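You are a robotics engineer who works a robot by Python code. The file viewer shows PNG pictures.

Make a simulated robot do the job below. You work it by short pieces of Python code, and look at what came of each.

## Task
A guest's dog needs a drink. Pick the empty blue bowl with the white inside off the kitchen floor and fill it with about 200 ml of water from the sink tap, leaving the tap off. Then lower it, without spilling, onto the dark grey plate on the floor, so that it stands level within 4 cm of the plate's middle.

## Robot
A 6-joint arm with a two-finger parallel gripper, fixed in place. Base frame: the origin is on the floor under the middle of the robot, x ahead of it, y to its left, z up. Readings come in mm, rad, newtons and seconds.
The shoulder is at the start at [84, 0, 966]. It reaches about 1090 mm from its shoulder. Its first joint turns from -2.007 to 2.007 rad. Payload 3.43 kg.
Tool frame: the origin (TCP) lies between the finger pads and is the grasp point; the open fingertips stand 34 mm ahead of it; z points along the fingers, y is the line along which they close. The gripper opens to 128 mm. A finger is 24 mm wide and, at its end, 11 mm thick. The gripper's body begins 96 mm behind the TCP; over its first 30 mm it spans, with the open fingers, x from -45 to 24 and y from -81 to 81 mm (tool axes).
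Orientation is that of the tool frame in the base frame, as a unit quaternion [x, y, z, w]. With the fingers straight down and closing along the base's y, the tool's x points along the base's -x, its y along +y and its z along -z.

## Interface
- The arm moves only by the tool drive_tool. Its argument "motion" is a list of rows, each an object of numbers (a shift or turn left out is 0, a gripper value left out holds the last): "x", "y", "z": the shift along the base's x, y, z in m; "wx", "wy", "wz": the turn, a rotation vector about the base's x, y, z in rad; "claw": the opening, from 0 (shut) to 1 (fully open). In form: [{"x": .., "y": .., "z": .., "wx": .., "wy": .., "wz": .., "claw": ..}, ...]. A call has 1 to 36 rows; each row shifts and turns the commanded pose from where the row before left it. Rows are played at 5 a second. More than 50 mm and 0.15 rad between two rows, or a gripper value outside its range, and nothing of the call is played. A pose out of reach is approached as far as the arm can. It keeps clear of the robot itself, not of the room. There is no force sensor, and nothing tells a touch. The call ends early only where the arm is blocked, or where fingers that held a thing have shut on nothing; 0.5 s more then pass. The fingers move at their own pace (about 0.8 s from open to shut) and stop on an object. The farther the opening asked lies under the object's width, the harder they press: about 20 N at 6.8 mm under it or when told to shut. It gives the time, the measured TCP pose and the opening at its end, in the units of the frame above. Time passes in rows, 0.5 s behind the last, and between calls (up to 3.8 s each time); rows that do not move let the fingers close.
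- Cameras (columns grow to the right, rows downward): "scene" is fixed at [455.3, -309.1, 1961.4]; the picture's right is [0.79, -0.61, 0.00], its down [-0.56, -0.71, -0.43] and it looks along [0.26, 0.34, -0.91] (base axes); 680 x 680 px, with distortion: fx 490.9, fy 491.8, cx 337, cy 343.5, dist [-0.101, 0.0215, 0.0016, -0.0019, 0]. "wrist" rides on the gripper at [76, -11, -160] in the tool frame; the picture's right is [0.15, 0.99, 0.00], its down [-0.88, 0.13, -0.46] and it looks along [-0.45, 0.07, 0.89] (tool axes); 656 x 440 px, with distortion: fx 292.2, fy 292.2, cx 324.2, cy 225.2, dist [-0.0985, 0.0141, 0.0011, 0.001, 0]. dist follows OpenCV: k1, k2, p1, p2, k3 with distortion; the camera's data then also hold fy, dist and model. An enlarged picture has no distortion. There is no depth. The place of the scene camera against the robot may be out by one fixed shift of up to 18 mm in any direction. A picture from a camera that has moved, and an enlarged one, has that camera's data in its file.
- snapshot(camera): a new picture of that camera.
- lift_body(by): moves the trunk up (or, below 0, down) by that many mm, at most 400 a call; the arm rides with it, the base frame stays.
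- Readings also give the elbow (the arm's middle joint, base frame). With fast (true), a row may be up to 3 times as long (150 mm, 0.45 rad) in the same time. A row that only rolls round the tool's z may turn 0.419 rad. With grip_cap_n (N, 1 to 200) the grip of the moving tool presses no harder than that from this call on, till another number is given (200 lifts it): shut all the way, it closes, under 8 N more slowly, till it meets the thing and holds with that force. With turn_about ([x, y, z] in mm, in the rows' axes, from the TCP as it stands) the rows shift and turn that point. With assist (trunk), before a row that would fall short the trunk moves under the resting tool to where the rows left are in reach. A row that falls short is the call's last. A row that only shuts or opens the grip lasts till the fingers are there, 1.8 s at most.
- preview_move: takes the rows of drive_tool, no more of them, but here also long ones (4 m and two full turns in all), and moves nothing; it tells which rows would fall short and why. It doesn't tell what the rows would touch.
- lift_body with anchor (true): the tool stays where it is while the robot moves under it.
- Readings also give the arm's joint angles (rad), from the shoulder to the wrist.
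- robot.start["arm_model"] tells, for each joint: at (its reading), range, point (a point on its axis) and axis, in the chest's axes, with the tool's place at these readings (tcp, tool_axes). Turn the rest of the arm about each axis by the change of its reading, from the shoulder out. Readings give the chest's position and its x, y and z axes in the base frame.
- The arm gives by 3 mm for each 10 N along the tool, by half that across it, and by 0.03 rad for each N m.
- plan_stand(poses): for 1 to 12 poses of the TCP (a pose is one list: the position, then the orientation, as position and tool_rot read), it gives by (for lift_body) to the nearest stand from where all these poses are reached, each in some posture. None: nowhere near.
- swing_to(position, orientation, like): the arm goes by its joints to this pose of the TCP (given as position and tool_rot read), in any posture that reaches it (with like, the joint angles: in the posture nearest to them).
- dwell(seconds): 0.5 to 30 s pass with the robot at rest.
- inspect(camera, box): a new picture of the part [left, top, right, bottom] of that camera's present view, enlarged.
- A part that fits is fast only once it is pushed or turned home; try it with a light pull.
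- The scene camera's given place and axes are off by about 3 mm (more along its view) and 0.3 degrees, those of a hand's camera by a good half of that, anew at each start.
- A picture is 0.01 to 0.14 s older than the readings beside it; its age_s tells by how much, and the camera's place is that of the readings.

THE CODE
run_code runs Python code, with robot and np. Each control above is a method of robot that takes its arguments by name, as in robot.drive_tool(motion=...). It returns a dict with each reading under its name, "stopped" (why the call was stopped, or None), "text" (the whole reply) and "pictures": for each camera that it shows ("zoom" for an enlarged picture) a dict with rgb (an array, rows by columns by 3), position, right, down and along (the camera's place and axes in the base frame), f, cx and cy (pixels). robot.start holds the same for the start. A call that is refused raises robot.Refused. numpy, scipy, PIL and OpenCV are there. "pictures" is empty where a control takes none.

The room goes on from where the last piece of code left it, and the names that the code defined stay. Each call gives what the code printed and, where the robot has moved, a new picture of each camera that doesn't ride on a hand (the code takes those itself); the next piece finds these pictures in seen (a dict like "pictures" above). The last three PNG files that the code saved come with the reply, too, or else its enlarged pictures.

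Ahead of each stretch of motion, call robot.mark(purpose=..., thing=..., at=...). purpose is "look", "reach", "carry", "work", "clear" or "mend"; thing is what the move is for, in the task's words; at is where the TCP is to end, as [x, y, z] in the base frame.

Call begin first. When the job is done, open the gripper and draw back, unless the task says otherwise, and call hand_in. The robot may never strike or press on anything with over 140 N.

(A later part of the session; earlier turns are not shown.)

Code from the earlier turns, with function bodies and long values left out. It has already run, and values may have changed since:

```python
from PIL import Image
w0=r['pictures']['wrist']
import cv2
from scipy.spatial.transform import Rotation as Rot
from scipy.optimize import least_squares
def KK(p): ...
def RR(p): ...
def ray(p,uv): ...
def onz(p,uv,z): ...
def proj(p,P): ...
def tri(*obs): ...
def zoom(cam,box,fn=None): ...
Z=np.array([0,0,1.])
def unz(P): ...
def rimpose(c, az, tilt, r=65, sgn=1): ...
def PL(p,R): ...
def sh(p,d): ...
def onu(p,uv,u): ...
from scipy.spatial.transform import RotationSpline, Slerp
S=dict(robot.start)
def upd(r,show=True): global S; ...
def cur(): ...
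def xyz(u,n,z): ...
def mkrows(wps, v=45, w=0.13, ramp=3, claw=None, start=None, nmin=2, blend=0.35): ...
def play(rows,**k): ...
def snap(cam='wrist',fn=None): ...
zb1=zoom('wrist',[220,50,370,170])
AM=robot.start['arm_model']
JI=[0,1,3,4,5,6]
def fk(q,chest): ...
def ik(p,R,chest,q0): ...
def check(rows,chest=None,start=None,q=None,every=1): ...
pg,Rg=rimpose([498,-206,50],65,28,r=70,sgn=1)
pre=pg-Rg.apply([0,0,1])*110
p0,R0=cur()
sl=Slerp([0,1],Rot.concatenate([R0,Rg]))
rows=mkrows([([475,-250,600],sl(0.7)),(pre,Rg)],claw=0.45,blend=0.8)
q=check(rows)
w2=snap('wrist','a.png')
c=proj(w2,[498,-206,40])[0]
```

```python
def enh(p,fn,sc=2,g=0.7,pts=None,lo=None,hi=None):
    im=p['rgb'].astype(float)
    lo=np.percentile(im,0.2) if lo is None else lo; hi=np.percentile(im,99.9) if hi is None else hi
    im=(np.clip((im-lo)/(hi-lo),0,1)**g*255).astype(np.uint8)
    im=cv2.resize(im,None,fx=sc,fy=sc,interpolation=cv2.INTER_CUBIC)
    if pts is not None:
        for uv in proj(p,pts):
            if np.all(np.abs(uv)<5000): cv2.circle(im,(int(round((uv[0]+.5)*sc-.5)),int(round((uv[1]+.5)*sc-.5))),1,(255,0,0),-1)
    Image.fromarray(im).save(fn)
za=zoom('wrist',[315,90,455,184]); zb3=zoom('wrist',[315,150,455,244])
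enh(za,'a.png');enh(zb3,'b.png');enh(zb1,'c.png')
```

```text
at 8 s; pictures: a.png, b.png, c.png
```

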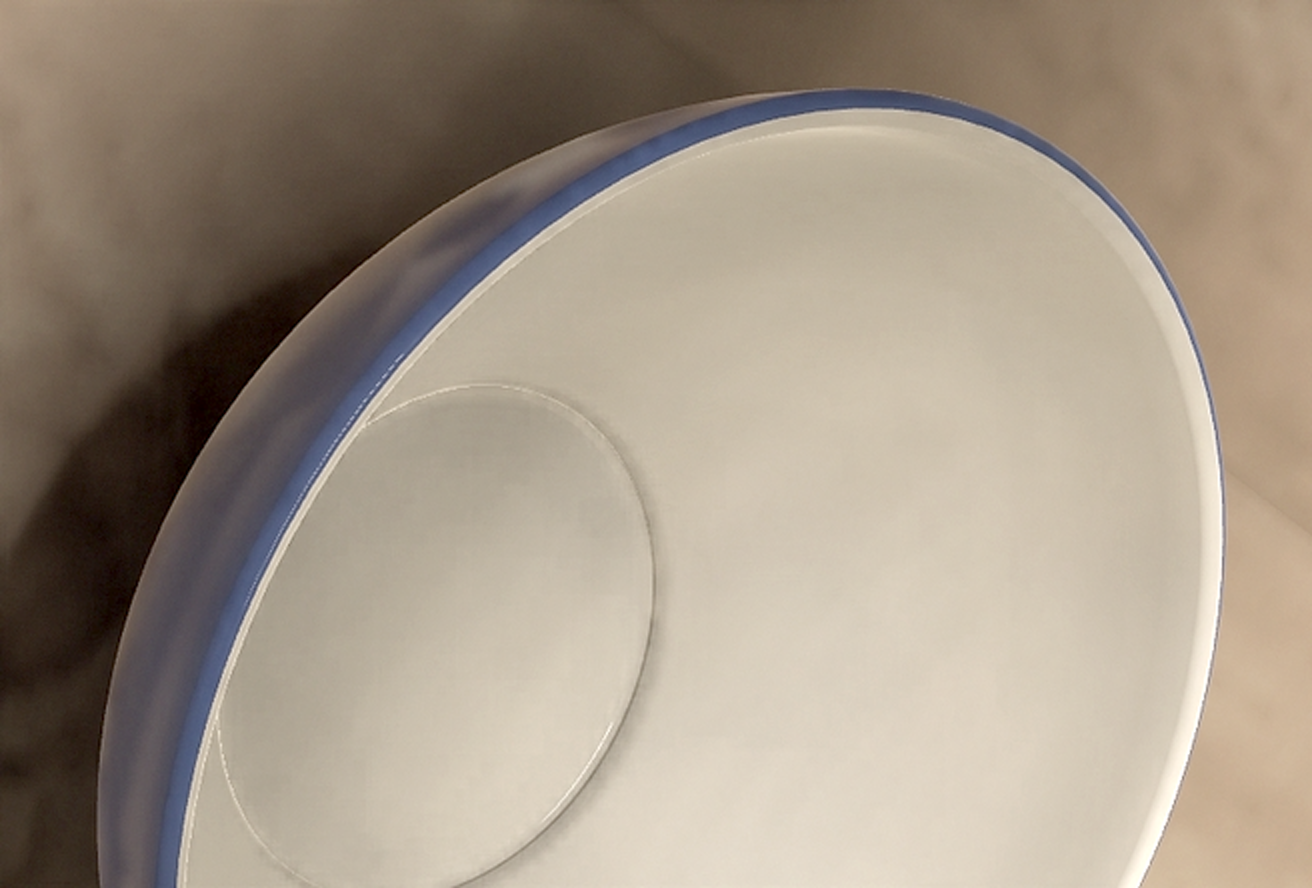

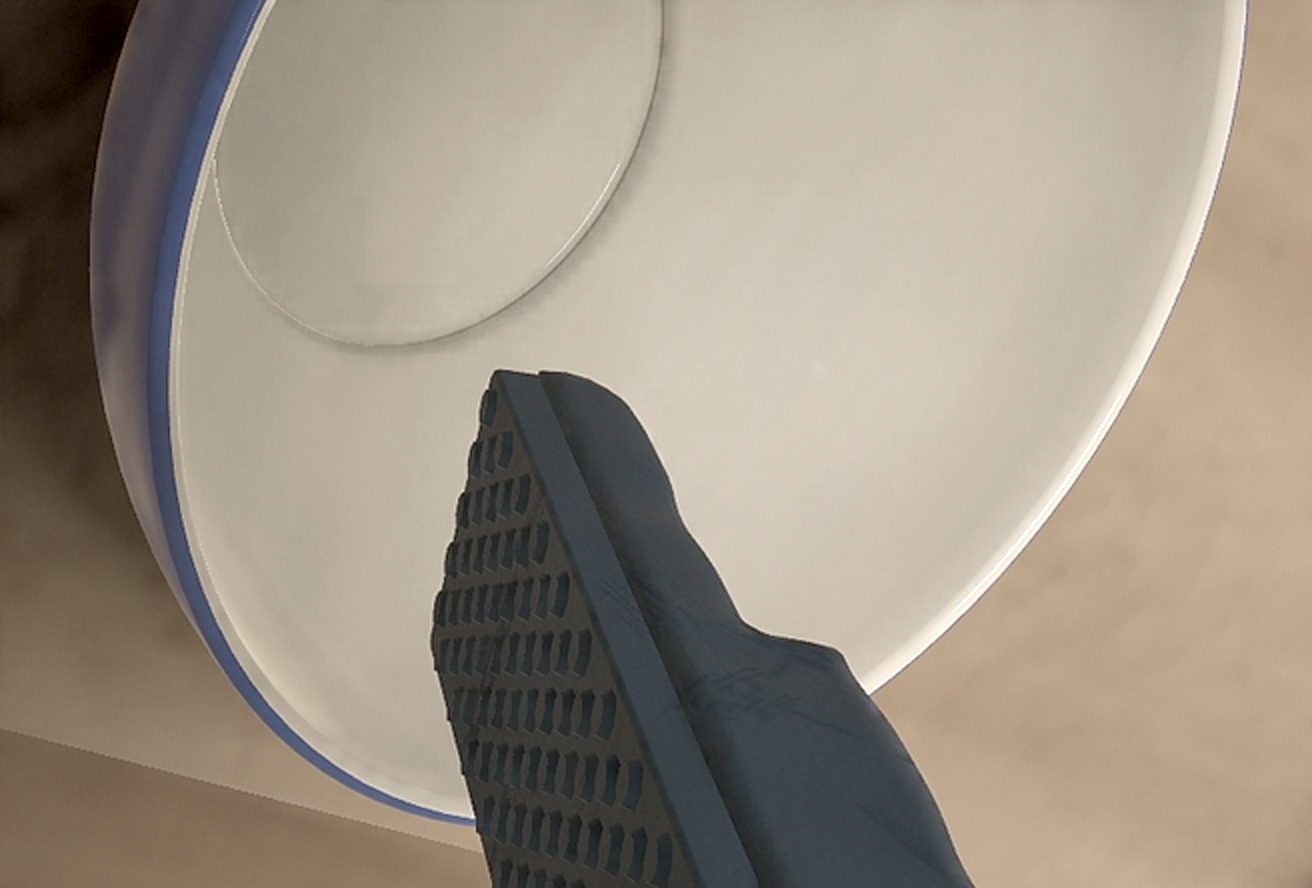

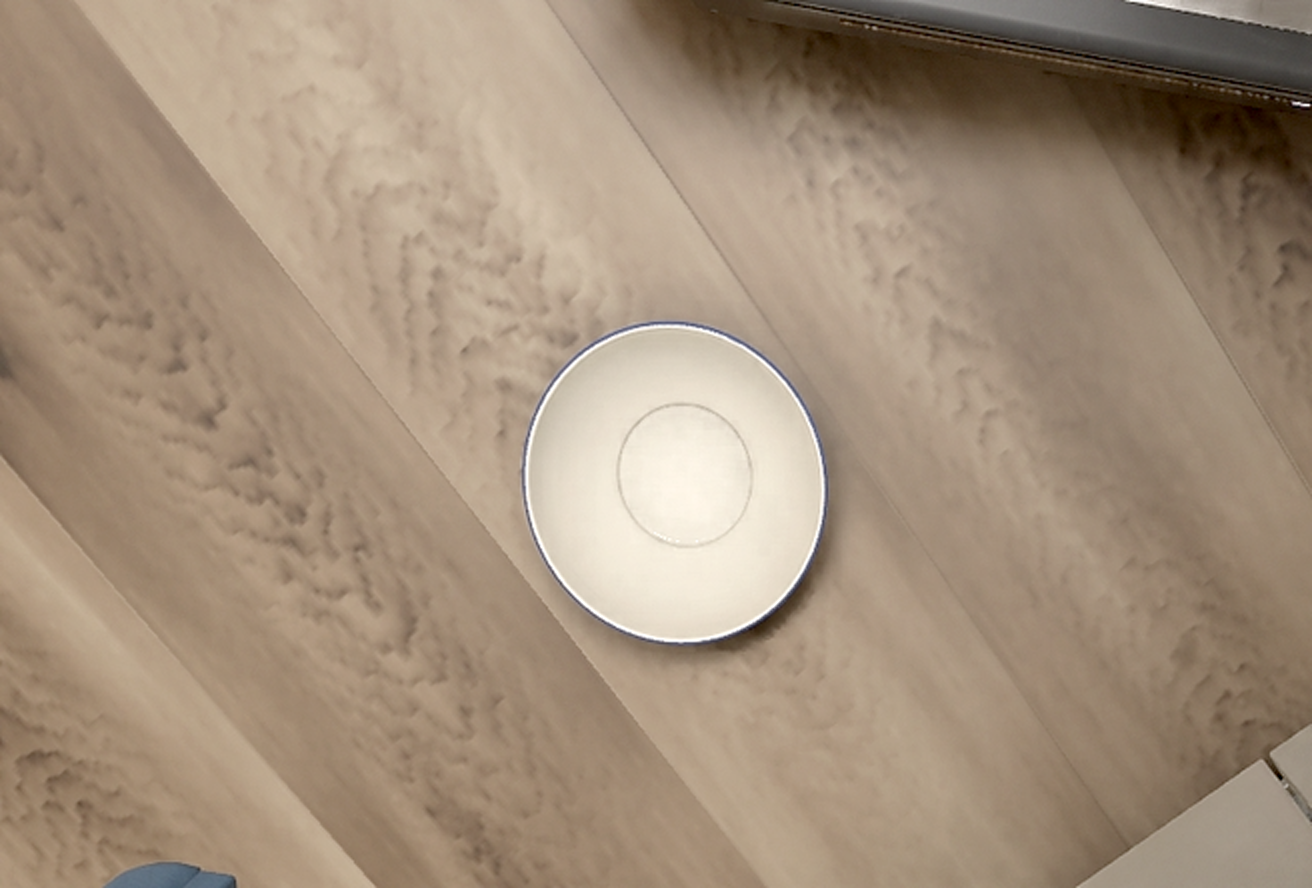

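```python
h=lambda L:[((a+.5)/2-.5,(b+.5)/2-.5) for a,b in L]
rimobs=[(za,h([(178,870),(190,790),(230,652),(300,515),(400,366),(500,263),(600,189),(700,140),(800,113),(870,108),(950,118),(1050,162),(1130,238),(1190,340),(1222,520),(1200,715),(1150,870)])),
(zb3,h([(169,400),(185,530),(240,660),(330,760),(440,813),(900,672),(1050,516),(1170,315),(1235,100)])),
(zb1,h([(670,325),(526,480),(825,487),(680,641)]))]
flobs=[(za,h([(370,424),(480,384),(570,410),(635,487),(654,580),(625,712),(550,822),(460,884),(260,840),(220,730)])),(zb3,h([(380,346),(270,299),(550,272)])),(zb1,h([(683,404),(618,474),(752,477),(686,546)]))]
def cres(obs,cx,cy,z,r): return [np.hypot(*(onz(p,uv,z)[:2]-[cx,cy]))-r for p,L in obs for uv in L]
s=least_squares(lambda x:cres(rimobs,*x),[498,-206,60,73]); print(s.x,s.fun.round(1)); rim=s.x
s=least_squares(lambda x:cres(flobs,*x),[498,-206,10,33]); print(s.x,s.fun.round(1))
s=least_squares(lambda x:cres(flobs[:2],rim[0],rim[1],*x),[10,33]); print(s.x,s.fun.round(1))
for z in (60,65,70):
    print(z,least_squares(lambda x:cres(rimobs[:2],x[0],x[1],z,x[2]),[498,-206,73]).x,least_squares(lambda x:cres(rimobs[2:],x[0],x[1],z,x[2]),[498,-206,73]).x)
sil=[(za,h([(750,94),(680,106),(600,130),(500,172),(400,236),(300,324),(230,413),(170,515),(125,625),(102,740),(98,820)])),(zb3,h([(92,320),(110,430),(150,545),(200,635)]))]
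zz=np.arange(10,72,4.)
env=np.array([[np.hypot(*(onz(p,uv,z)[:2]-rim[:2])) for z in zz] for p,L in sil for uv in L])
print(zz);print(env.round(1));print(env.min(0))
```

```text
[ 501.992 -202.664   67.002   73.466] [ 0.3  0.3  0.2 -0.5 -0.2 -0.1  0.  -0.1 -0.2 -0.2 -0.3 -0.4 -0.6 -0.1  0.   0.2  0.8  0.4  0.4  0.2  0.3  0.3 -0.3 -0.1  0.3  0.   0.4 -0.9  1.3
 -1.5]
[ 501.955 -202.466    6.614   34.388] [-0.6 -0.1 -0.4 -0.2 -0.  -0.2 -0.2  0.1  0.1 -0.3  0.3  0.2  0.   0.7 -0.1  0.9 -0.5]
[ 6.887 34.236] [-0.3  0.2 -0.1  0.   0.1 -0.1 -0.2  0.   0.1 -0.2  0.2  0.2 -0. ]
60 [ 507.423 -197.682   75.948] [ 501.725 -202.236   73.776]
65 [ 503.714 -201.35    74.233] [ 501.145 -201.862   73.429]
70 [ 500.005 -205.019   72.519] [ 500.565 -201.489   73.082]
[10. 14. 18. 22. 26. 30. 34. 38. 42. 46. 50. 54. 58. 62. 66. 70.]
[[76.1 75.  74.1 73.4 72.7 72.3 72.  71.9 72.  72.2 72.6 73.2 73.9 74.8 75.8 77. ]
 [70.7 70.2 69.7 69.5 69.4 69.5 69.7 70.1 70.6 71.3 72.1 73.1 74.2 75.5 76.9 78.4]
 [65.2 65.2 65.4 65.7 66.2 66.8 67.6 68.5 69.5 70.7 72.  73.4 74.9 76.5 78.2 80. ]
 [59.7 60.4 61.3 62.3 63.5 64.8 66.1 67.6 69.2 70.9 72.6 74.4 76.3 78.3 80.3 82.4]
 [55.  56.5 58.1 59.8 61.5 63.3 65.2 67.2 69.2 71.3 73.4 75.6 77.8 80.  82.3 84.6]
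 [51.9 54.  56.1 58.3 60.5 62.8 65.1 67.4 69.8 72.2 74.5 77.  79.4 81.8 84.3 86.7]
 [50.1 52.6 55.  57.5 60.  62.5 65.  67.5 70.  72.5 75.  77.5 80.1 82.6 85.1 87.7]
 [49.7 52.3 54.8 57.4 60.  62.5 65.1 67.7 70.2 72.8 75.4 77.9 80.5 83.  85.6 88.2]
 [50.7 53.1 55.6 58.  60.5 63.  65.5 68.  70.5 73.  75.5 78.  80.5 83.  85.6 88.1]
 [52.4 54.5 56.6 58.7 60.9 63.2 65.4 67.7 70.1 72.4 74.8 77.2 79.6 82.  84.4 86.9]
 [54.3 56.  57.8 59.6 61.5 63.5 65.5 67.6 69.7 71.8 74.  76.3 78.6 80.9 83.2 85.5]
 [56.3 57.7 59.1 60.7 62.3 64.  65.8 67.7 69.6 71.6 73.6 75.7 77.9 80.1 82.3 84.6]
 [61.3 61.9 62.6 63.5 64.5 65.6 66.8 68.2 69.6 71.1 72.8 74.5 76.3 78.2 80.1 82.2]
 [69.2 68.8 68.6 68.5 68.6 68.9 69.3 69.9 70.6 71.4 72.4 73.6 74.8 76.2 77.7 79.3]
 [77.8 76.7 75.6 74.7 74.  73.5 73.1 72.8 72.8 72.9 73.2 73.6 74.2 75.  76.  77. ]]
[49.717 52.281 54.845 57.409 59.97  62.458 64.955 67.199 69.194 70.691 71.978 73.12  73.905 74.784 75.814 76.988]
at 8 s; pictures: none, as the robot has not moved
```

```python
def reachlim(tilt,z=65,az=-36.6):
    lo,hi=800,1100; by=None
    for _ in range(9):
        m=(lo+hi)/2; c=np.array([133+m*np.cos(np.radians(az)),m*np.sin(np.radians(az)),z])
        p,R=rimpose(c,az,tilt,r=0); b=robot.plan_stand(poses=[PL(p,R)]).get('by')
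        if b is None: hi=m
        else: lo=m;by=b
    return lo,by
for t in (15,20,25,30,35,40,50,60):
    L,by=reachlim(t); print(t,round(L,1),by,'wrist',round(L-251*np.sin(np.radians(t)),1),round(65+251*np.cos(np.radians(t)),1))
for z in (150,270,400,600,900):
    L,by=reachlim(30,z); print(z,round(L,1),by,'wrist',round(L-125.5,1),round(z+217.4,1))
```

```text
15 883.8 -200.0 wrist 818.8 307.4
20 902.5 -200.0 wrist 816.7 300.9
25 919.5 -200.0 wrist 813.5 292.5
30 935.9 -200.0 wrist 810.4 282.4
35 950.0 -200.0 wrist 806.0 270.6
40 962.3 -200.0 wrist 801.0 257.3
50 980.5 -200.0 wrist 788.2 226.3
60 989.3 -200.0 wrist 771.9 190.5
150 960.5 -200.0 wrist 835.0 367.4
270 978.1 -200.0 wrist 852.6 487.4
400 977.5 -200.0 wrist 852.0 617.4
600 940.6 -100.0 wrist 815.1 817.4
900 873.2 200.0 wrist 747.7 1117.4
at 8 s; pictures: scene
```

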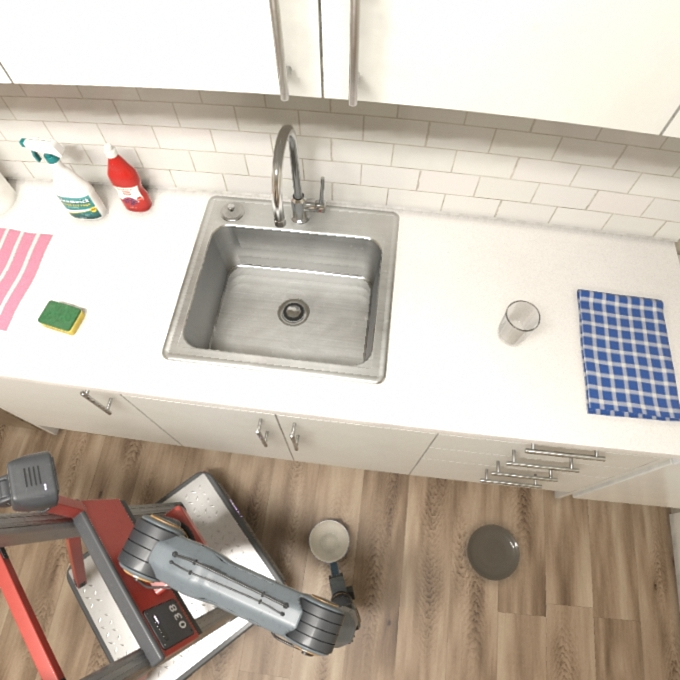

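```python
p0,R0=cur(); ch=np.array(S['chest position'])
def pv(p,R):
    p0,R0=cur(); d=(p-p0)/1000; w=(R*R0.inv()).as_rotvec()
    return robot.preview_move(motion=[dict(x=d[0],y=d[1],z=d[2],wx=w[0],wy=w[1],wz=w[2])])['text']
for D in (800,815,825,832,838,843,850,865):
    _,R=rimpose([0,0,0],-40,20); a=np.radians(-40); hh=np.sqrt(D*D-184**2)
    p=ch+[hh*np.cos(a),hh*np.sin(a),-184]+R.apply([0,0,251]); print(D,pv(p,R))
```

```text
800 every row is in reach
815 every row is in reach
825 every row is in reach
832 every row is in reach
838 every row is in reach
843 every row is in reach
850 would fall short: row 1 (row 1: the arm is stretched; short by 7.0 mm and 0.017 rad; the last pose is in reach with the trunk moved by -50.0 mm; with assist the robot looks for a place from which the rows are in reach)
865 would fall short: row 1 (row 1: the arm is stretched; short by 24.0 mm and 0.087 rad; the last pose is in reach with the trunk moved by -50.0 mm; with assist the robot looks for a place from which the rows are in reach)
at 8 s; pictures: scene
```

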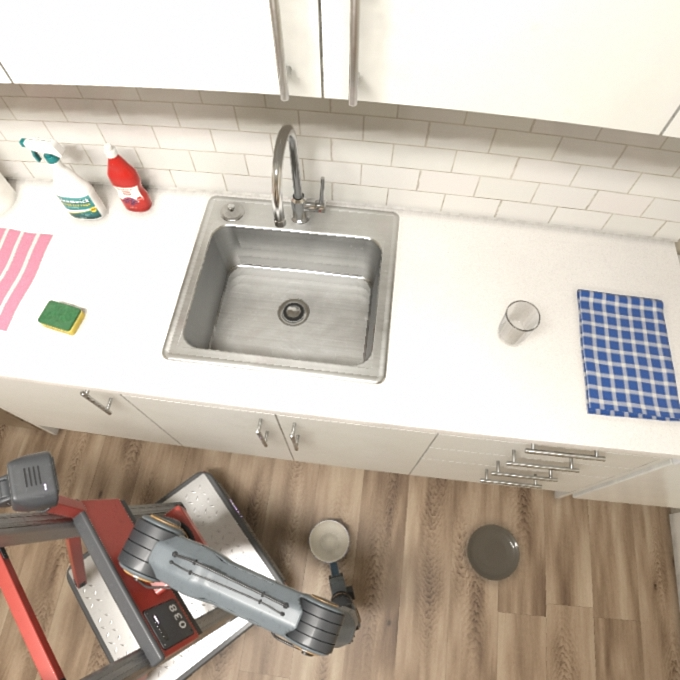

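```python
BC=np.array([502.1,-202.8])
pg,Rg=rimpose([BC[0],BC[1],61],65,20,r=72,sgn=1)
robot.mark(purpose='reach',thing='blue bowl',at=[float(x) for x in pg])
play(mkrows([(pg,Rg)],v=25,ramp=2))
print(pg,Rg.as_quat())
w3=snap('wrist','a.png')
def circ(c,r,R=None,n=120):
    t=np.linspace(0,2*np.pi,n); P=np.c_[r*np.cos(t),r*np.sin(t),0*t]
    return (R.apply(P) if R is not None else P)+np.array(c)
z3=zoom('wrist',[250,90,550,330]); enh(z3,'b.png',pts=np.r_[circ([*BC,67],73.5),circ([*BC,6.8],34.3)])
```

```text
t: 9.8
position: [472.5, -267.5, 61.0]
tool_rot: [0.211, 0.962, 0.169, 0.04]
gripper_width: 56.9
joint angles: [0.873, 1.541, 0.0, 1.628, 1.211, 0.34, -1.656]
elbow: [417.4, -322.5, 719.4]
joints allow a turn about the tool's z of: [4.712, -1.396]
trunk travel left (down, up): [-261.0, 529.0]
chest position: [144.9, -0.6, 745.9]
chest axes: [[1.0, 0.0, -0.0001], [0.0, 1.0, 0.0001], [0.0001, -0.0001, 1.0]]
[ 471.671 -268.054   61.   ] [0.213 0.961 0.17  0.038]
at 10 s; pictures: scene, a.png, b.png
```

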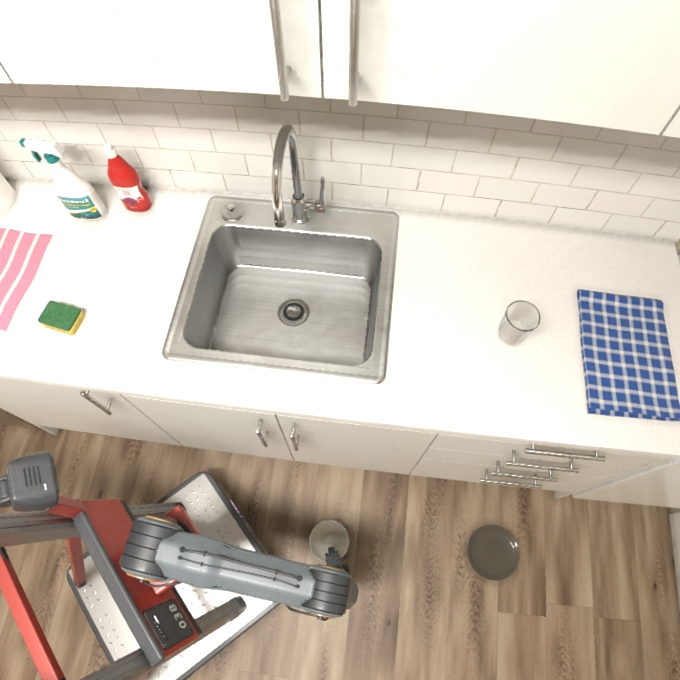

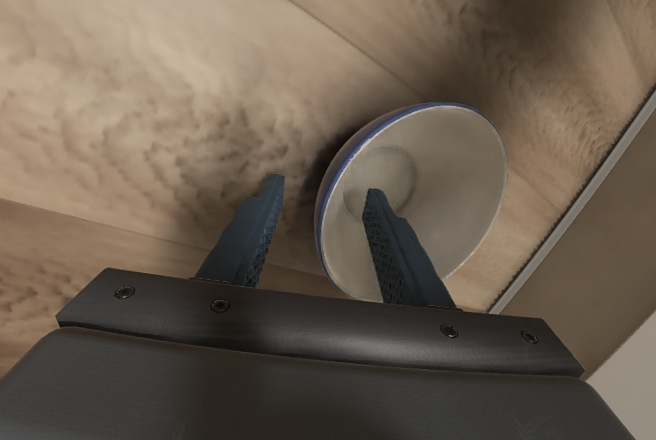

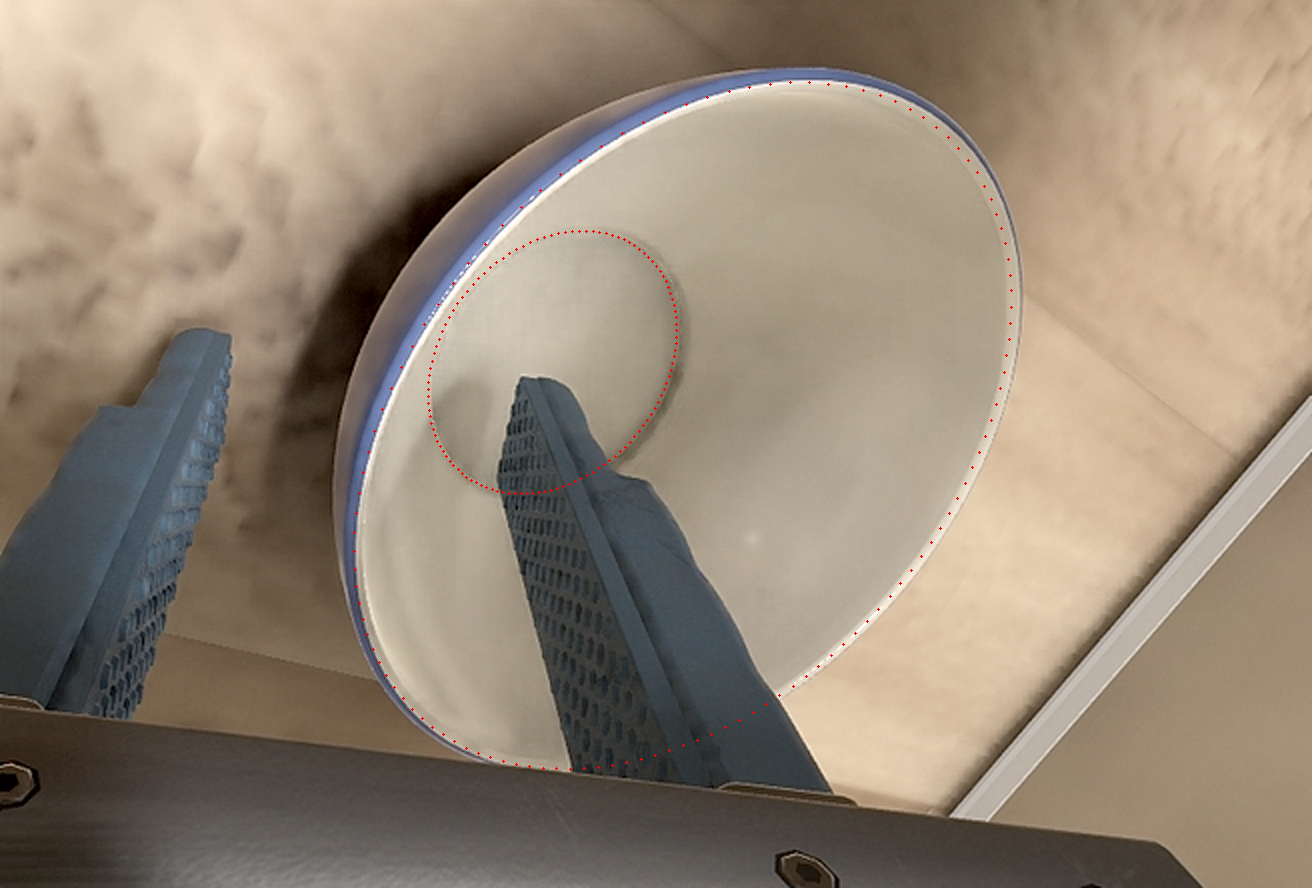

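```python
from scipy.ndimage import map_coordinates, gaussian_filter
def rimpts(p,c,r,R=None,win=10,thr=6):
    im=p['rgb'].astype(float); g=gaussian_filter(im[...,0]*0.6+im[...,1]*0.4,0.7)
    uv=proj(p,circ(c,r,R,181))[:-1]; t=np.roll(uv,-1,0)-np.roll(uv,1,0); nn=np.c_[t[:,1],-t[:,0]]; nn/=np.linalg.norm(nn,axis=1)[:,None]
    if ((uv-uv.mean(0))*nn).sum()<0: nn=-nn
    s=np.arange(-win,win+.1,.25); out=[]
    for a,b in zip(uv,nn):
        q=a+s[:,None]*b
        if q.min()<1 or q[:,0].max()>g.shape[1]-2 or q[:,1].max()>g.shape[0]-2: continue
        v=map_coordinates(g,[q[:,1],q[:,0]],order=1); d=-np.gradient(gaussian_filter(v,2),.25); k=d.argmax()
        if d[k]>thr and 0<k<len(s)-1 and v[max(k-8,0)]>90: out.append(q[k])
    return np.array(out)
def onplane(p,uv,c,n):
    o,v=ray(p,uv); return o+v*((c-o)@n)/(v@n)
def fitrim(p,c,r,w=(0,0),wins=(20,8,4)):
    x=np.r_[c,w]
    for win in wins:
        pts=rimpts(p,x[:3],r,Rot.from_rotvec([x[3],x[4],0]),win); o=np.array(p['position']); V=np.array([ray(p,uv)[1] for uv in pts])
        def f(x):
            n=Rot.from_rotvec([x[3],x[4],0]).apply(Z); X=o+V*(((x[:3]-o)@n)/(V@n))[:,None]; return np.linalg.norm(X-x[:3],axis=1)-r
        s=least_squares(f,x,loss='cauchy',f_scale=0.5,x_scale=[1,1,1,.01,.01]); x=s.x
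    return x,len(pts),np.median(np.abs(s.fun))
o3=[(z3,rimpts(z3,[*BC,67],73.8,win=6))]
s=least_squares(lambda x:cres(rimobs+o3,*x),rim,loss='cauchy',f_scale=.5); print('joint',s.x); RIM=s.x[3]
x0=fitrim(z3,[*BC,67],RIM,wins=(8,4)); print(x0)
robot.mark(purpose='reach',thing='blue bowl',at=[float(x) for x in pg])
play([dict(claw=0.0)])
z4=zoom('wrist',[250,90,550,330]); x=fitrim(z4,x0[0][:3],RIM); print(x)
enh(z4,'a.png',pts=circ(x[0][:3],RIM,Rot.from_rotvec([*x[0][3:],0])))
```

```text
joint [ 502.313 -202.177   67.683   74.061]
(array([ 502.274, -202.392,   67.865,    0.003,    0.008]), 158, np.float64(0.08327092323744978))
t: 10.7
position: [472.7, -267.2, 60.8]
tool_rot: [0.211, 0.961, 0.173, 0.04]
gripper_width: 13.5
joint angles: [0.874, 1.543, 0.0, 1.623, 1.201, 0.349, -1.651]
elbow: [412.5, -324.2, 716.2]
joints allow a turn about the tool's z of: [4.712, -1.396]
trunk travel left (down, up): [-261.0, 529.0]
chest position: [144.9, -0.6, 745.9]
chest axes: [[1.0, 0.0, 0.0], [0.0, 1.0, 0.0001], [0.0, -0.0001, 1.0]]
(array([ 506.164, -198.863,   67.28 ,   -0.004,    0.014]), 129, np.float64(0.07722343653378516))
at 11 s; pictures: scene, a.png
```

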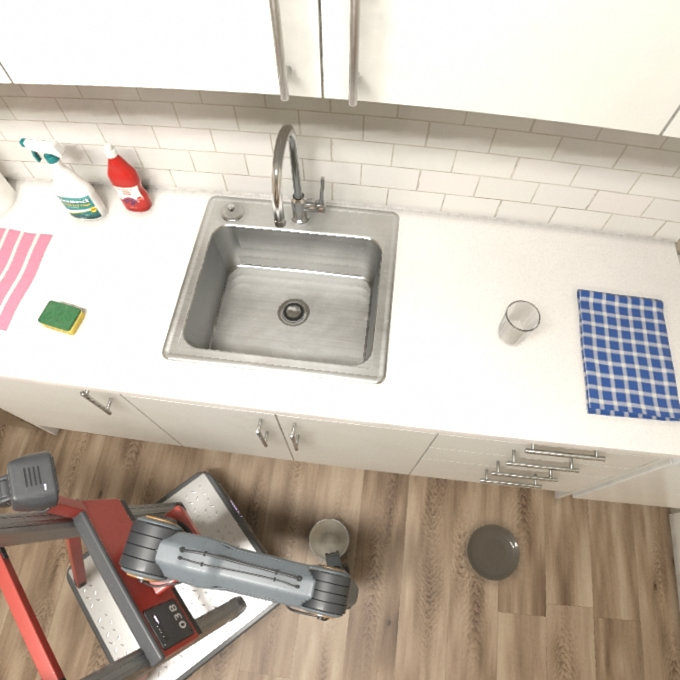

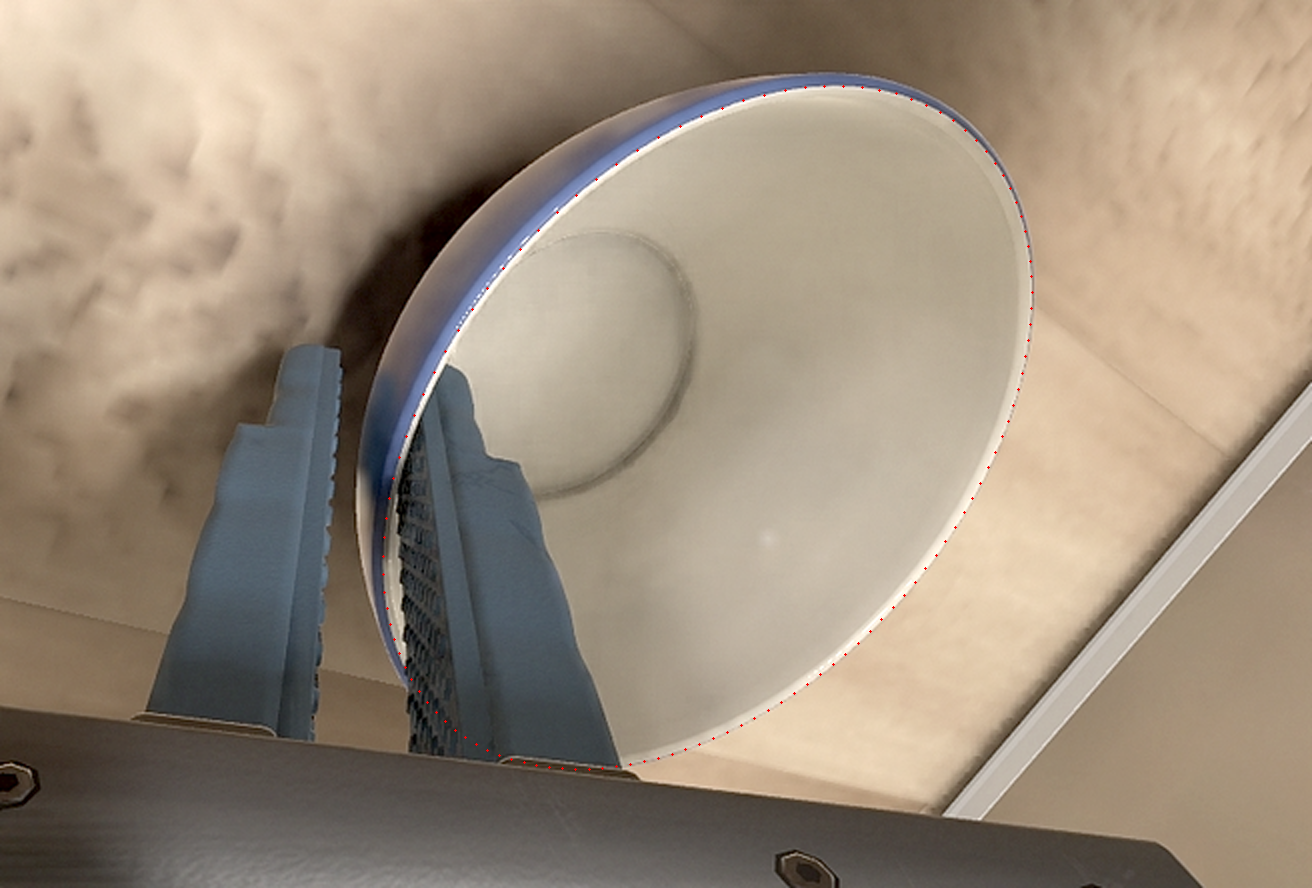

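```python
def bowl_in_hand(guess=None,fn='a.png',wins=(25,10,4)):
    global BH
    p,R=cur(); c=p+R.apply(BH[0]); n=R.apply(BH[1]); w=np.cross(Z,n)
    z=zoom('wrist',[250,90,550,330]); x,k,e=fitrim(z,c,RIM,w[:2],wins)
    Rb=Rot.from_rotvec([*x[3:],0]); n=Rb.apply(Z)
    if fn: enh(z,fn,pts=np.r_[circ(x[:3],RIM,Rb),circ(x[:3]-n*60.6,34.5,Rb,40)])
    BH=(R.inv().apply(x[:3]-p),R.inv().apply(n))
    print('rim centre',x[:3],'unz',unz(x[:3]),'normal',n,'tilt %.1f'%np.degrees(np.arccos(n[2])),'fit',k,round(e,2),'in hand',BH)
    return z
p,R=cur(); BH=(R.inv().apply(x[0][:3]-p),R.inv().apply(Z)); print(BH)
robot.mark(purpose='carry',thing='blue bowl',at=[472.7,-267.2,281])
upd(robot.lift_body(by=220))
z5=bowl_in_hand()
```

```text
(array([-1.729, 73.536, 20.525]), array([-0.004,  0.35 , -0.937]))
t: 13.0
position: [469.8, -266.7, 196.7]
tool_rot: [0.211, 0.962, 0.17, 0.04]
gripper_width: 0.0
joint angles: [0.819, 1.529, 0.0, 1.588, 1.136, 0.361, -1.518]
elbow: [398.6, -307.9, 851.2]
trunk travel left (down, up): [-391.0, 399.0]
chest position: [109.2, 0.2, 873.9]
chest axes: [[1.0, 0.0001, -0.0001], [-0.0001, 1.0, 0.0002], [0.0001, -0.0002, 1.0]]
stopped: the held thing left the tool; the commanded pose is now the measured one
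rim centre [ 416.344 -213.15   258.513] unz [445.12  143.68  258.513] normal [0.1   0.413 0.905] tilt 25.1 fit 29 0.32 in hand (array([ 70.662,  45.977, -49.386]), array([ 0.077,  0.703, -0.707]))
at 13 s; pictures: scene, a.png
```

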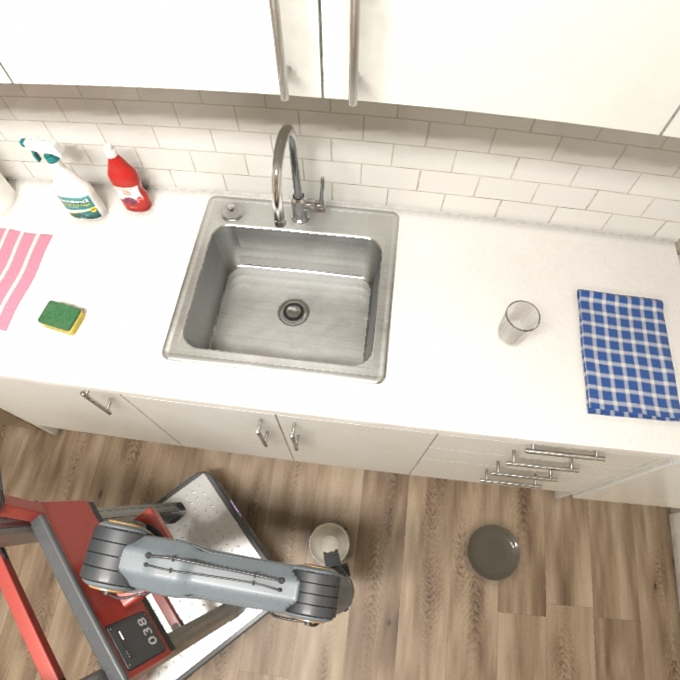

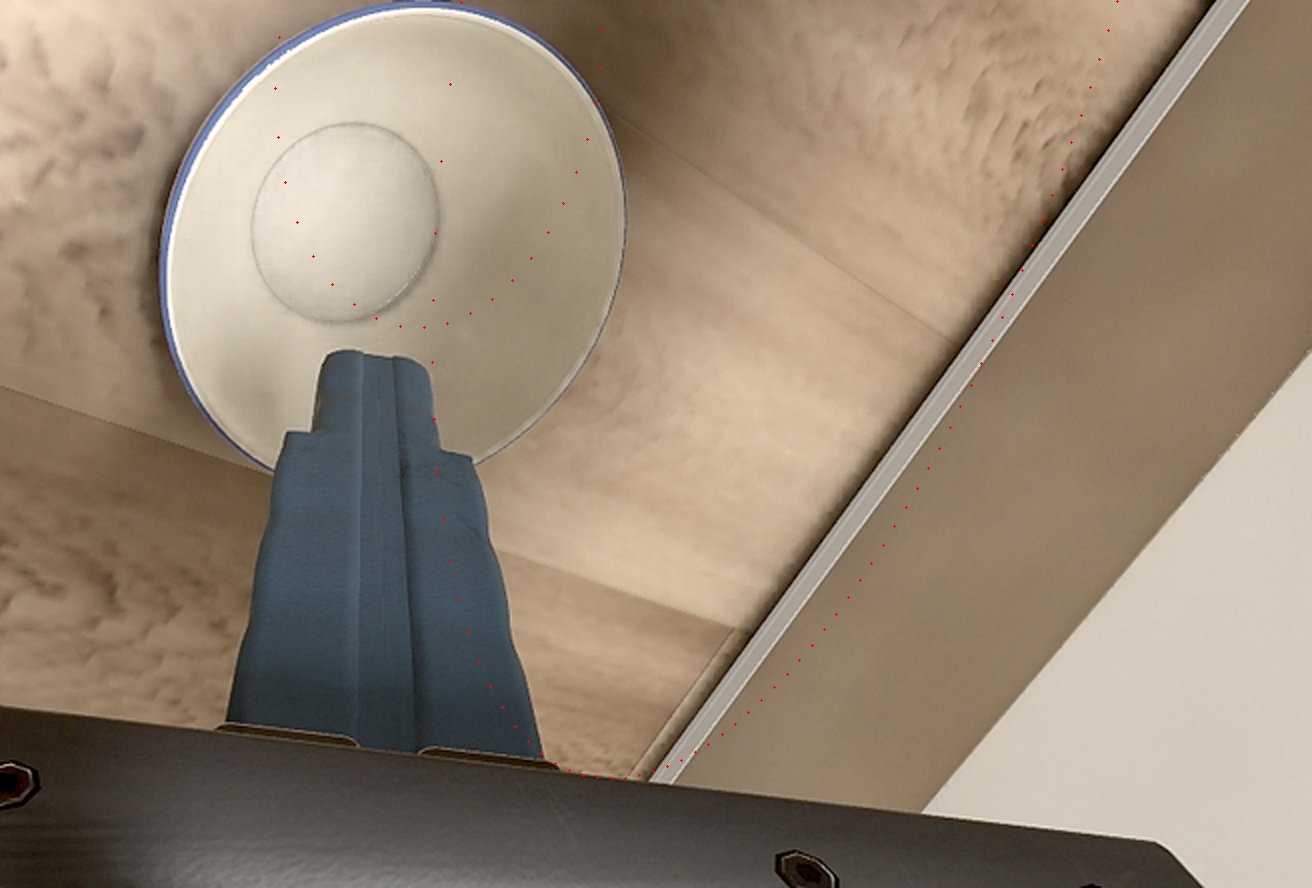

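```python
z6=zoom('wrist',[240,70,450,230])
print(onz(z5,(197,125),67.6))
c=onz(z5,(197,125),67.6)
x,k,e=fitrim(z6,c,RIM,wins=(30,15,8,4)); print(x,k,e)
pts=rimpts(z6,x[:3],RIM,Rot.from_rotvec([*x[3:],0]),4)
s=least_squares(lambda y:cres([(z6,pts)],y[0],y[1],67.6,y[2]),[x[0],x[1],74],loss='cauchy',f_scale=.5); print(s.x); BC=s.x[:2]
p,R=cur()
F=np.array([(12,0,z) for z in np.arange(-60,35,4.7)]+[(12,y,34) for y in (-11,-5,5,11)])
enh(z6,'a.png',pts=np.r_[circ([*BC,67.6],RIM),p+R.apply(F)])
# first grip: pads drawn in
p1=np.array([472.7,-267.2,60.8]);R1=Rot.from_quat([0.211,0.961,0.173,0.04])
F=np.array([(sx*12,sy*6.75,z) for z in np.arange(-60,35,4.7) for sx in (1,-1) for sy in (1,-1)])
q=dict(z4); q['rgb']=z4['rgb'][150:400,90:330]; q['cx']-=90; q['cy']-=150
enh(q,'b.png',sc=4,pts=p1+R1.apply(F))
```

```text
[ 484.698 -214.031   67.6  ]
[ 495.228 -211.038   66.767    0.009    0.012] 150 0.004243020776030448
[ 494.753 -211.156   73.809]
at 13 s; pictures: a.png, b.png
```

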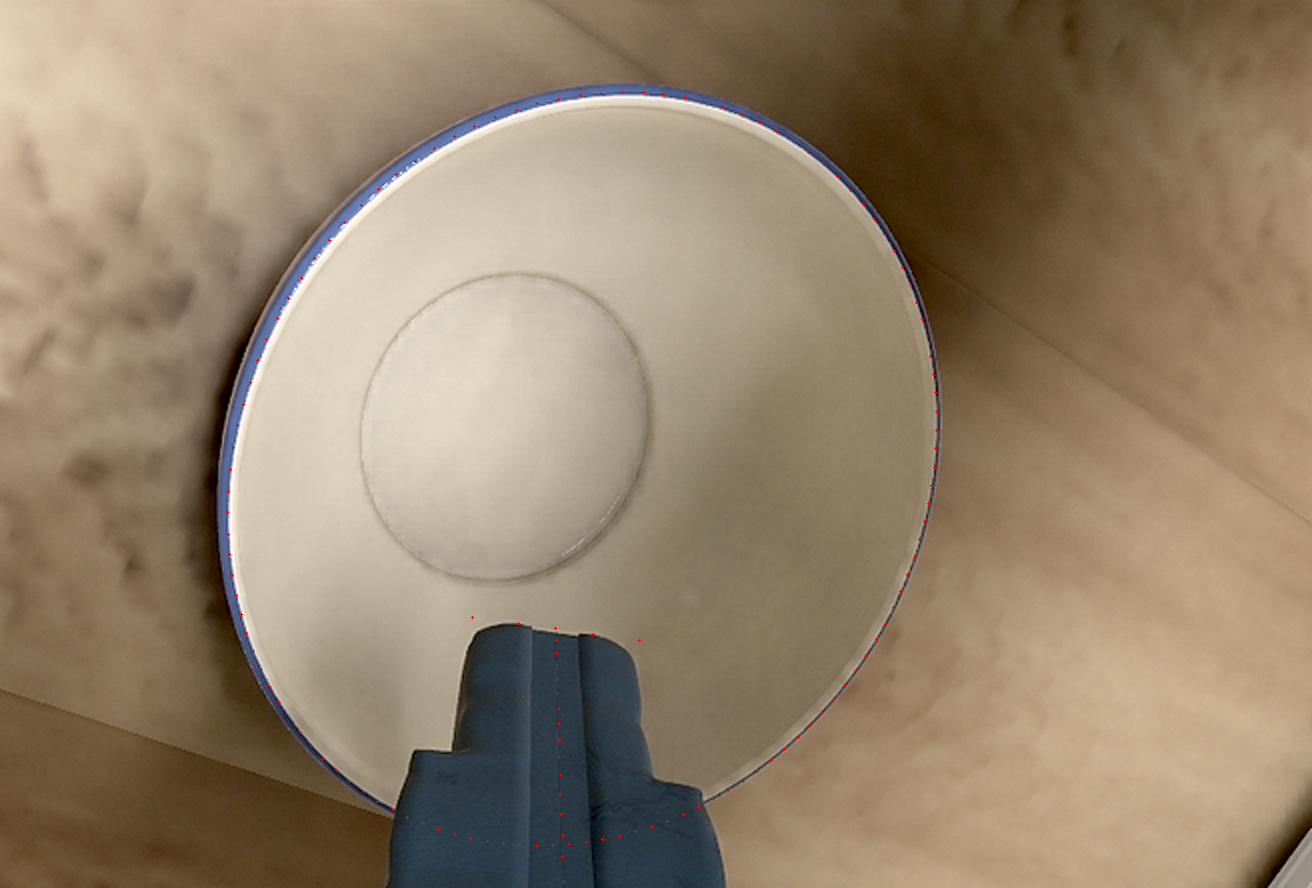

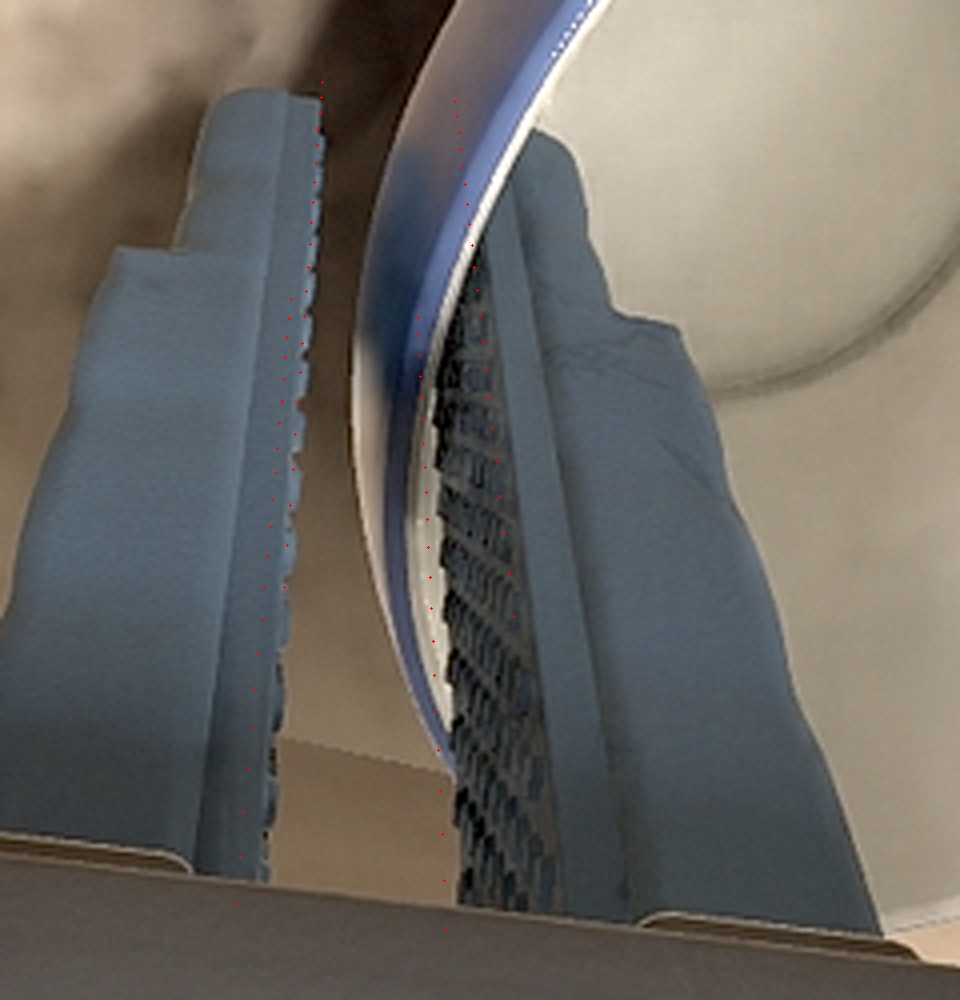

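```python
pg,Rg=rimpose([BC[0],BC[1],51],47,27,r=69,sgn=1)
via=pg-Rg.apply([0,0,1])*75
rows=mkrows([(via,Rg),(pg,Rg)],v=25,ramp=2,claw=0.33)
print(robot.preview_move(motion=rows)['text'])
robot.mark(purpose='mend',thing='blue bowl',at=[float(x) for x in pg])
play(rows); print(pg,Rg.as_quat())
p,R=cur(); BH=(R.inv().apply(np.r_[BC,67.6]-p),R.inv().apply(Z))
z7=bowl_in_hand(fn='a.png',wins=(10,6,4))
play([dict(claw=0.0),{}, {}])
z8=bowl_in_hand(fn='b.png')
```

```text
every row is in reach
t: 15.2
position: [447.9, -263.1, 50.2]
tool_rot: [0.357, 0.904, 0.219, 0.088]
gripper_width: 42.5
joint angles: [0.927, 1.922, 0.0, 1.192, 1.347, 0.48, -1.515]
elbow: [336.6, -303.7, 693.0]
joints allow a turn about the tool's z of: [4.538, -1.396]
trunk travel left (down, up): [-391.0, 399.0]
chest position: [109.6, 0.3, 875.7]
chest axes: [[1.0, -0.0001, 0.0], [0.0001, 1.0, 0.0001], [0.0, -0.0001, 1.0]]
[ 447.695 -261.62    51.   ] [0.356 0.905 0.217 0.086]
rim centre [ 497.124 -210.58    68.23 ] unz [500.422 202.617  68.23 ] normal [ 0.004 -0.006  1.   ] tilt 0.4 fit 148 0.07 in hand (array([-0.058, 72.234, 16.99 ]), array([-0.01 ,  0.457, -0.889]))
t: 17.0
position: [447.7, -263.3, 50.5]
tool_rot: [0.357, 0.905, 0.215, 0.086]
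gripper_width: 14.4
joint angles: [0.923, 1.918, 0.0, 1.197, 1.354, 0.471, -1.52]
elbow: [339.3, -304.9, 696.1]
joints allow a turn about the tool's z of: [4.538, -1.396]
trunk travel left (down, up): [-391.0, 399.0]
chest position: [109.7, 0.3, 875.7]
chest axes: [[1.0, 0.0, -0.0001], [0.0, 1.0, 0.0001], [0.0001, -0.0001, 1.0]]
rim centre [ 496.418 -211.187   68.497] unz [500.353 201.689  68.497] normal [ 0.001 -0.014  1.   ] tilt 0.8 fit 140 0.07 in hand (array([-0.022, 71.797, 16.072]), array([-0.013,  0.442, -0.897]))
at 17 s; pictures: scene, a.png, b.png
```

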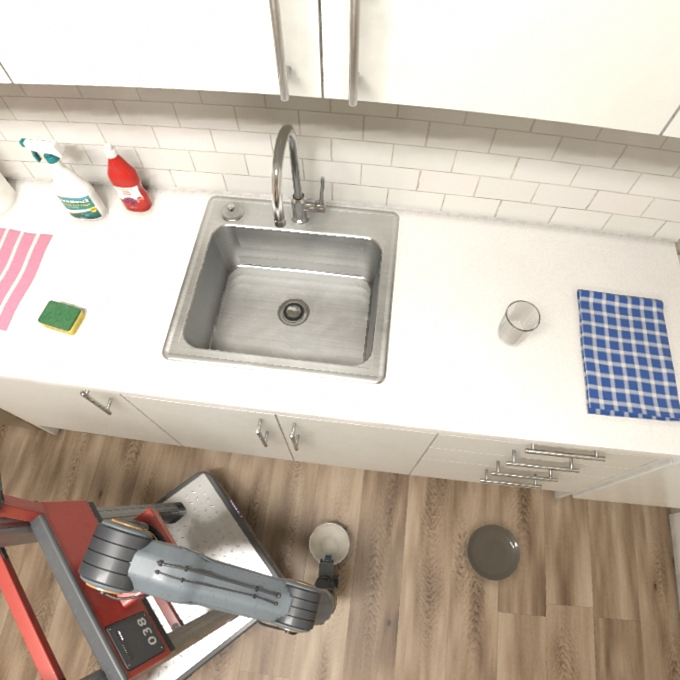

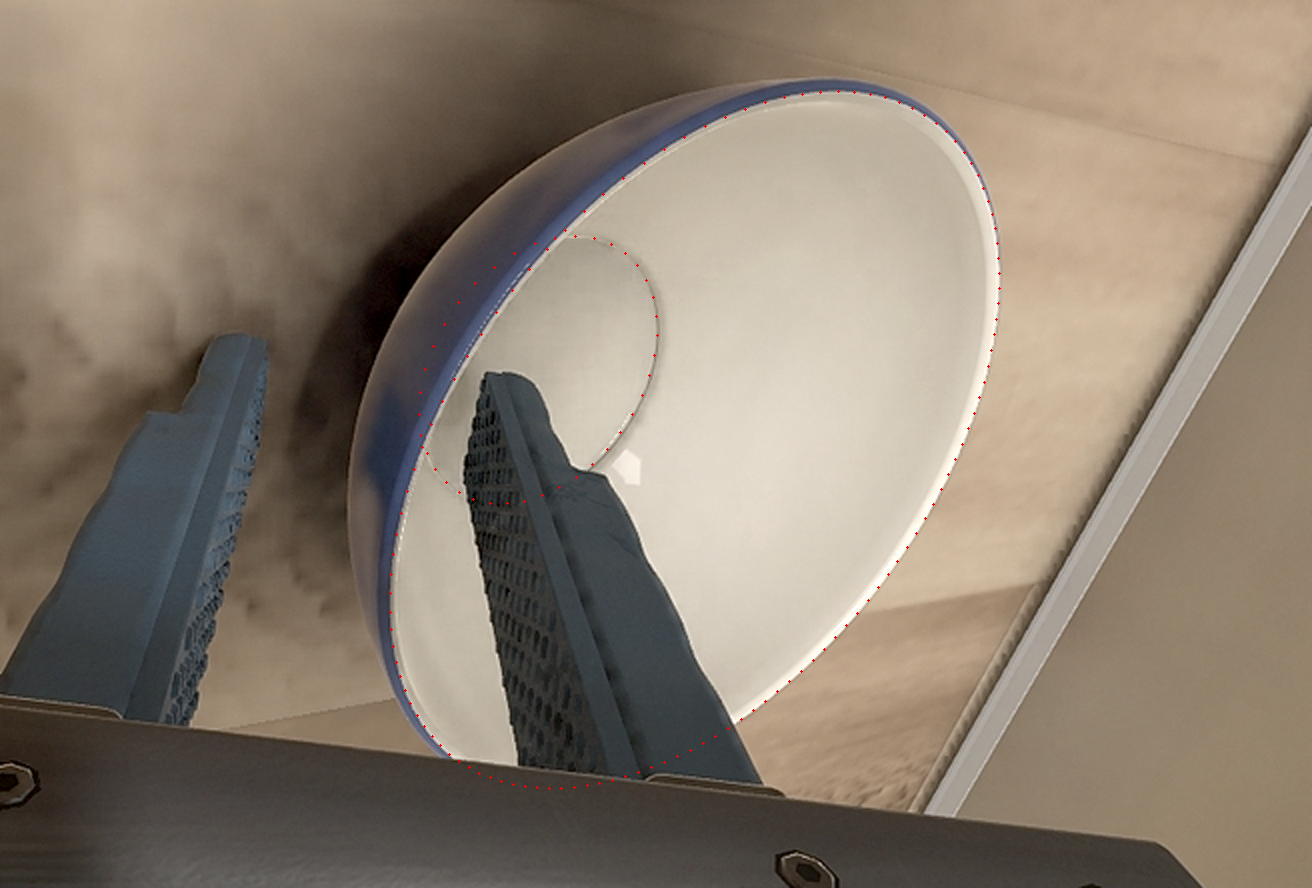

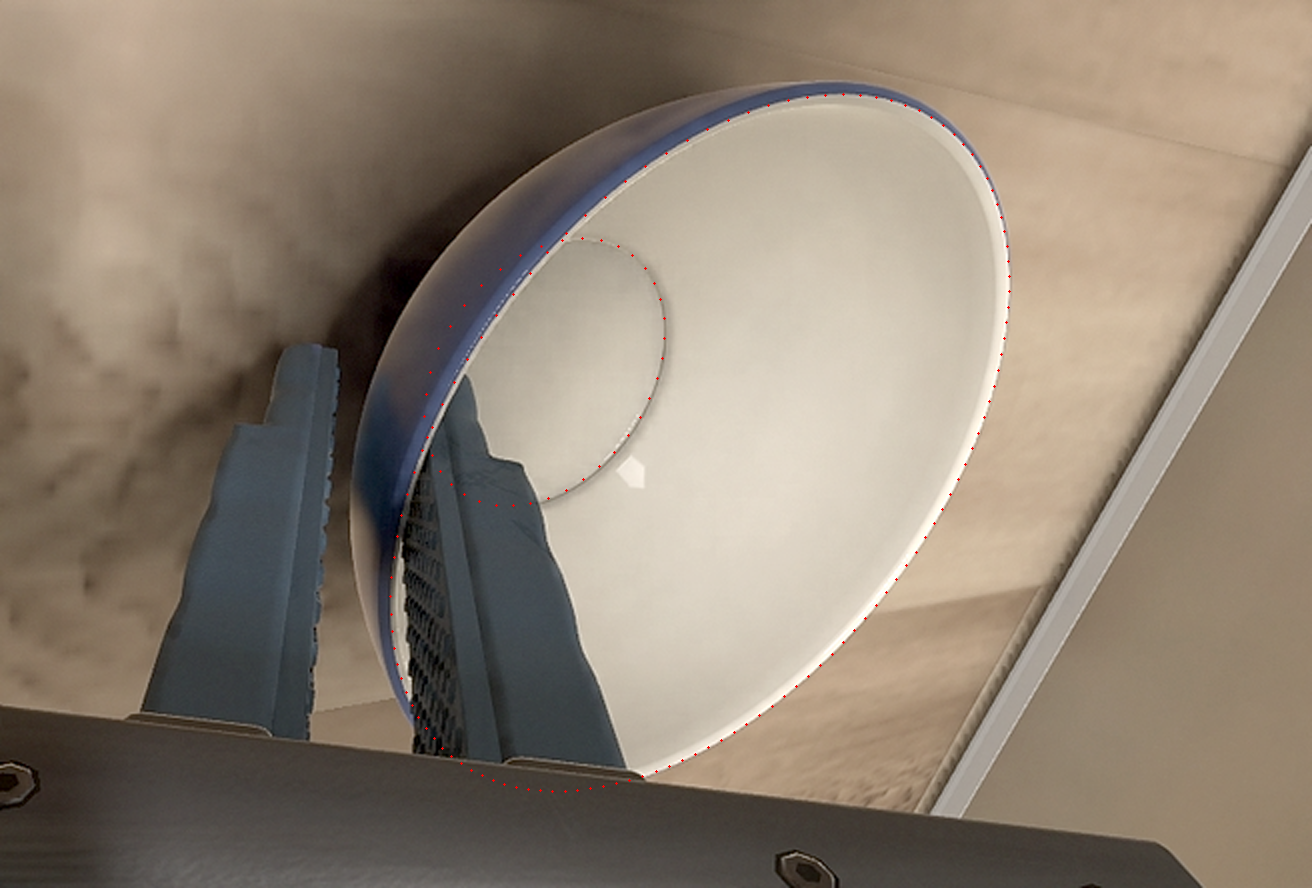

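```python
p,R=cur()
robot.mark(purpose='carry',thing='blue bowl',at=[float(x) for x in p+[0,0,20]])
play([dict(z=.002),dict(z=.004),dict(z=.006),dict(z=.005),dict(z=.003)])
z9=bowl_in_hand(fn='a.png')
```

```text
t: 18.5
position: [447.6, -262.1, 70.9]
tool_rot: [0.357, 0.905, 0.215, 0.086]
gripper_width: 14.4
joint angles: [0.923, 1.862, 0.0, 1.278, 1.4, 0.468, -1.569]
elbow: [348.9, -311.3, 714.6]
joints allow a turn about the tool's z of: [4.538, -1.396]
trunk travel left (down, up): [-391.0, 399.0]
chest position: [109.6, 0.3, 875.7]
chest axes: [[1.0, 0.0, -0.0001], [0.0, 1.0, 0.0001], [0.0001, -0.0001, 1.0]]
rim centre [ 496.809 -210.947   88.562] unz [500.459 202.135  88.562] normal [ 0.001 -0.014  1.   ] tilt 0.8 fit 138 0.07 in hand (array([-1.035, 71.319, 16.208]), array([-0.012,  0.442, -0.897]))
at 18 s; pictures: scene, a.png
```

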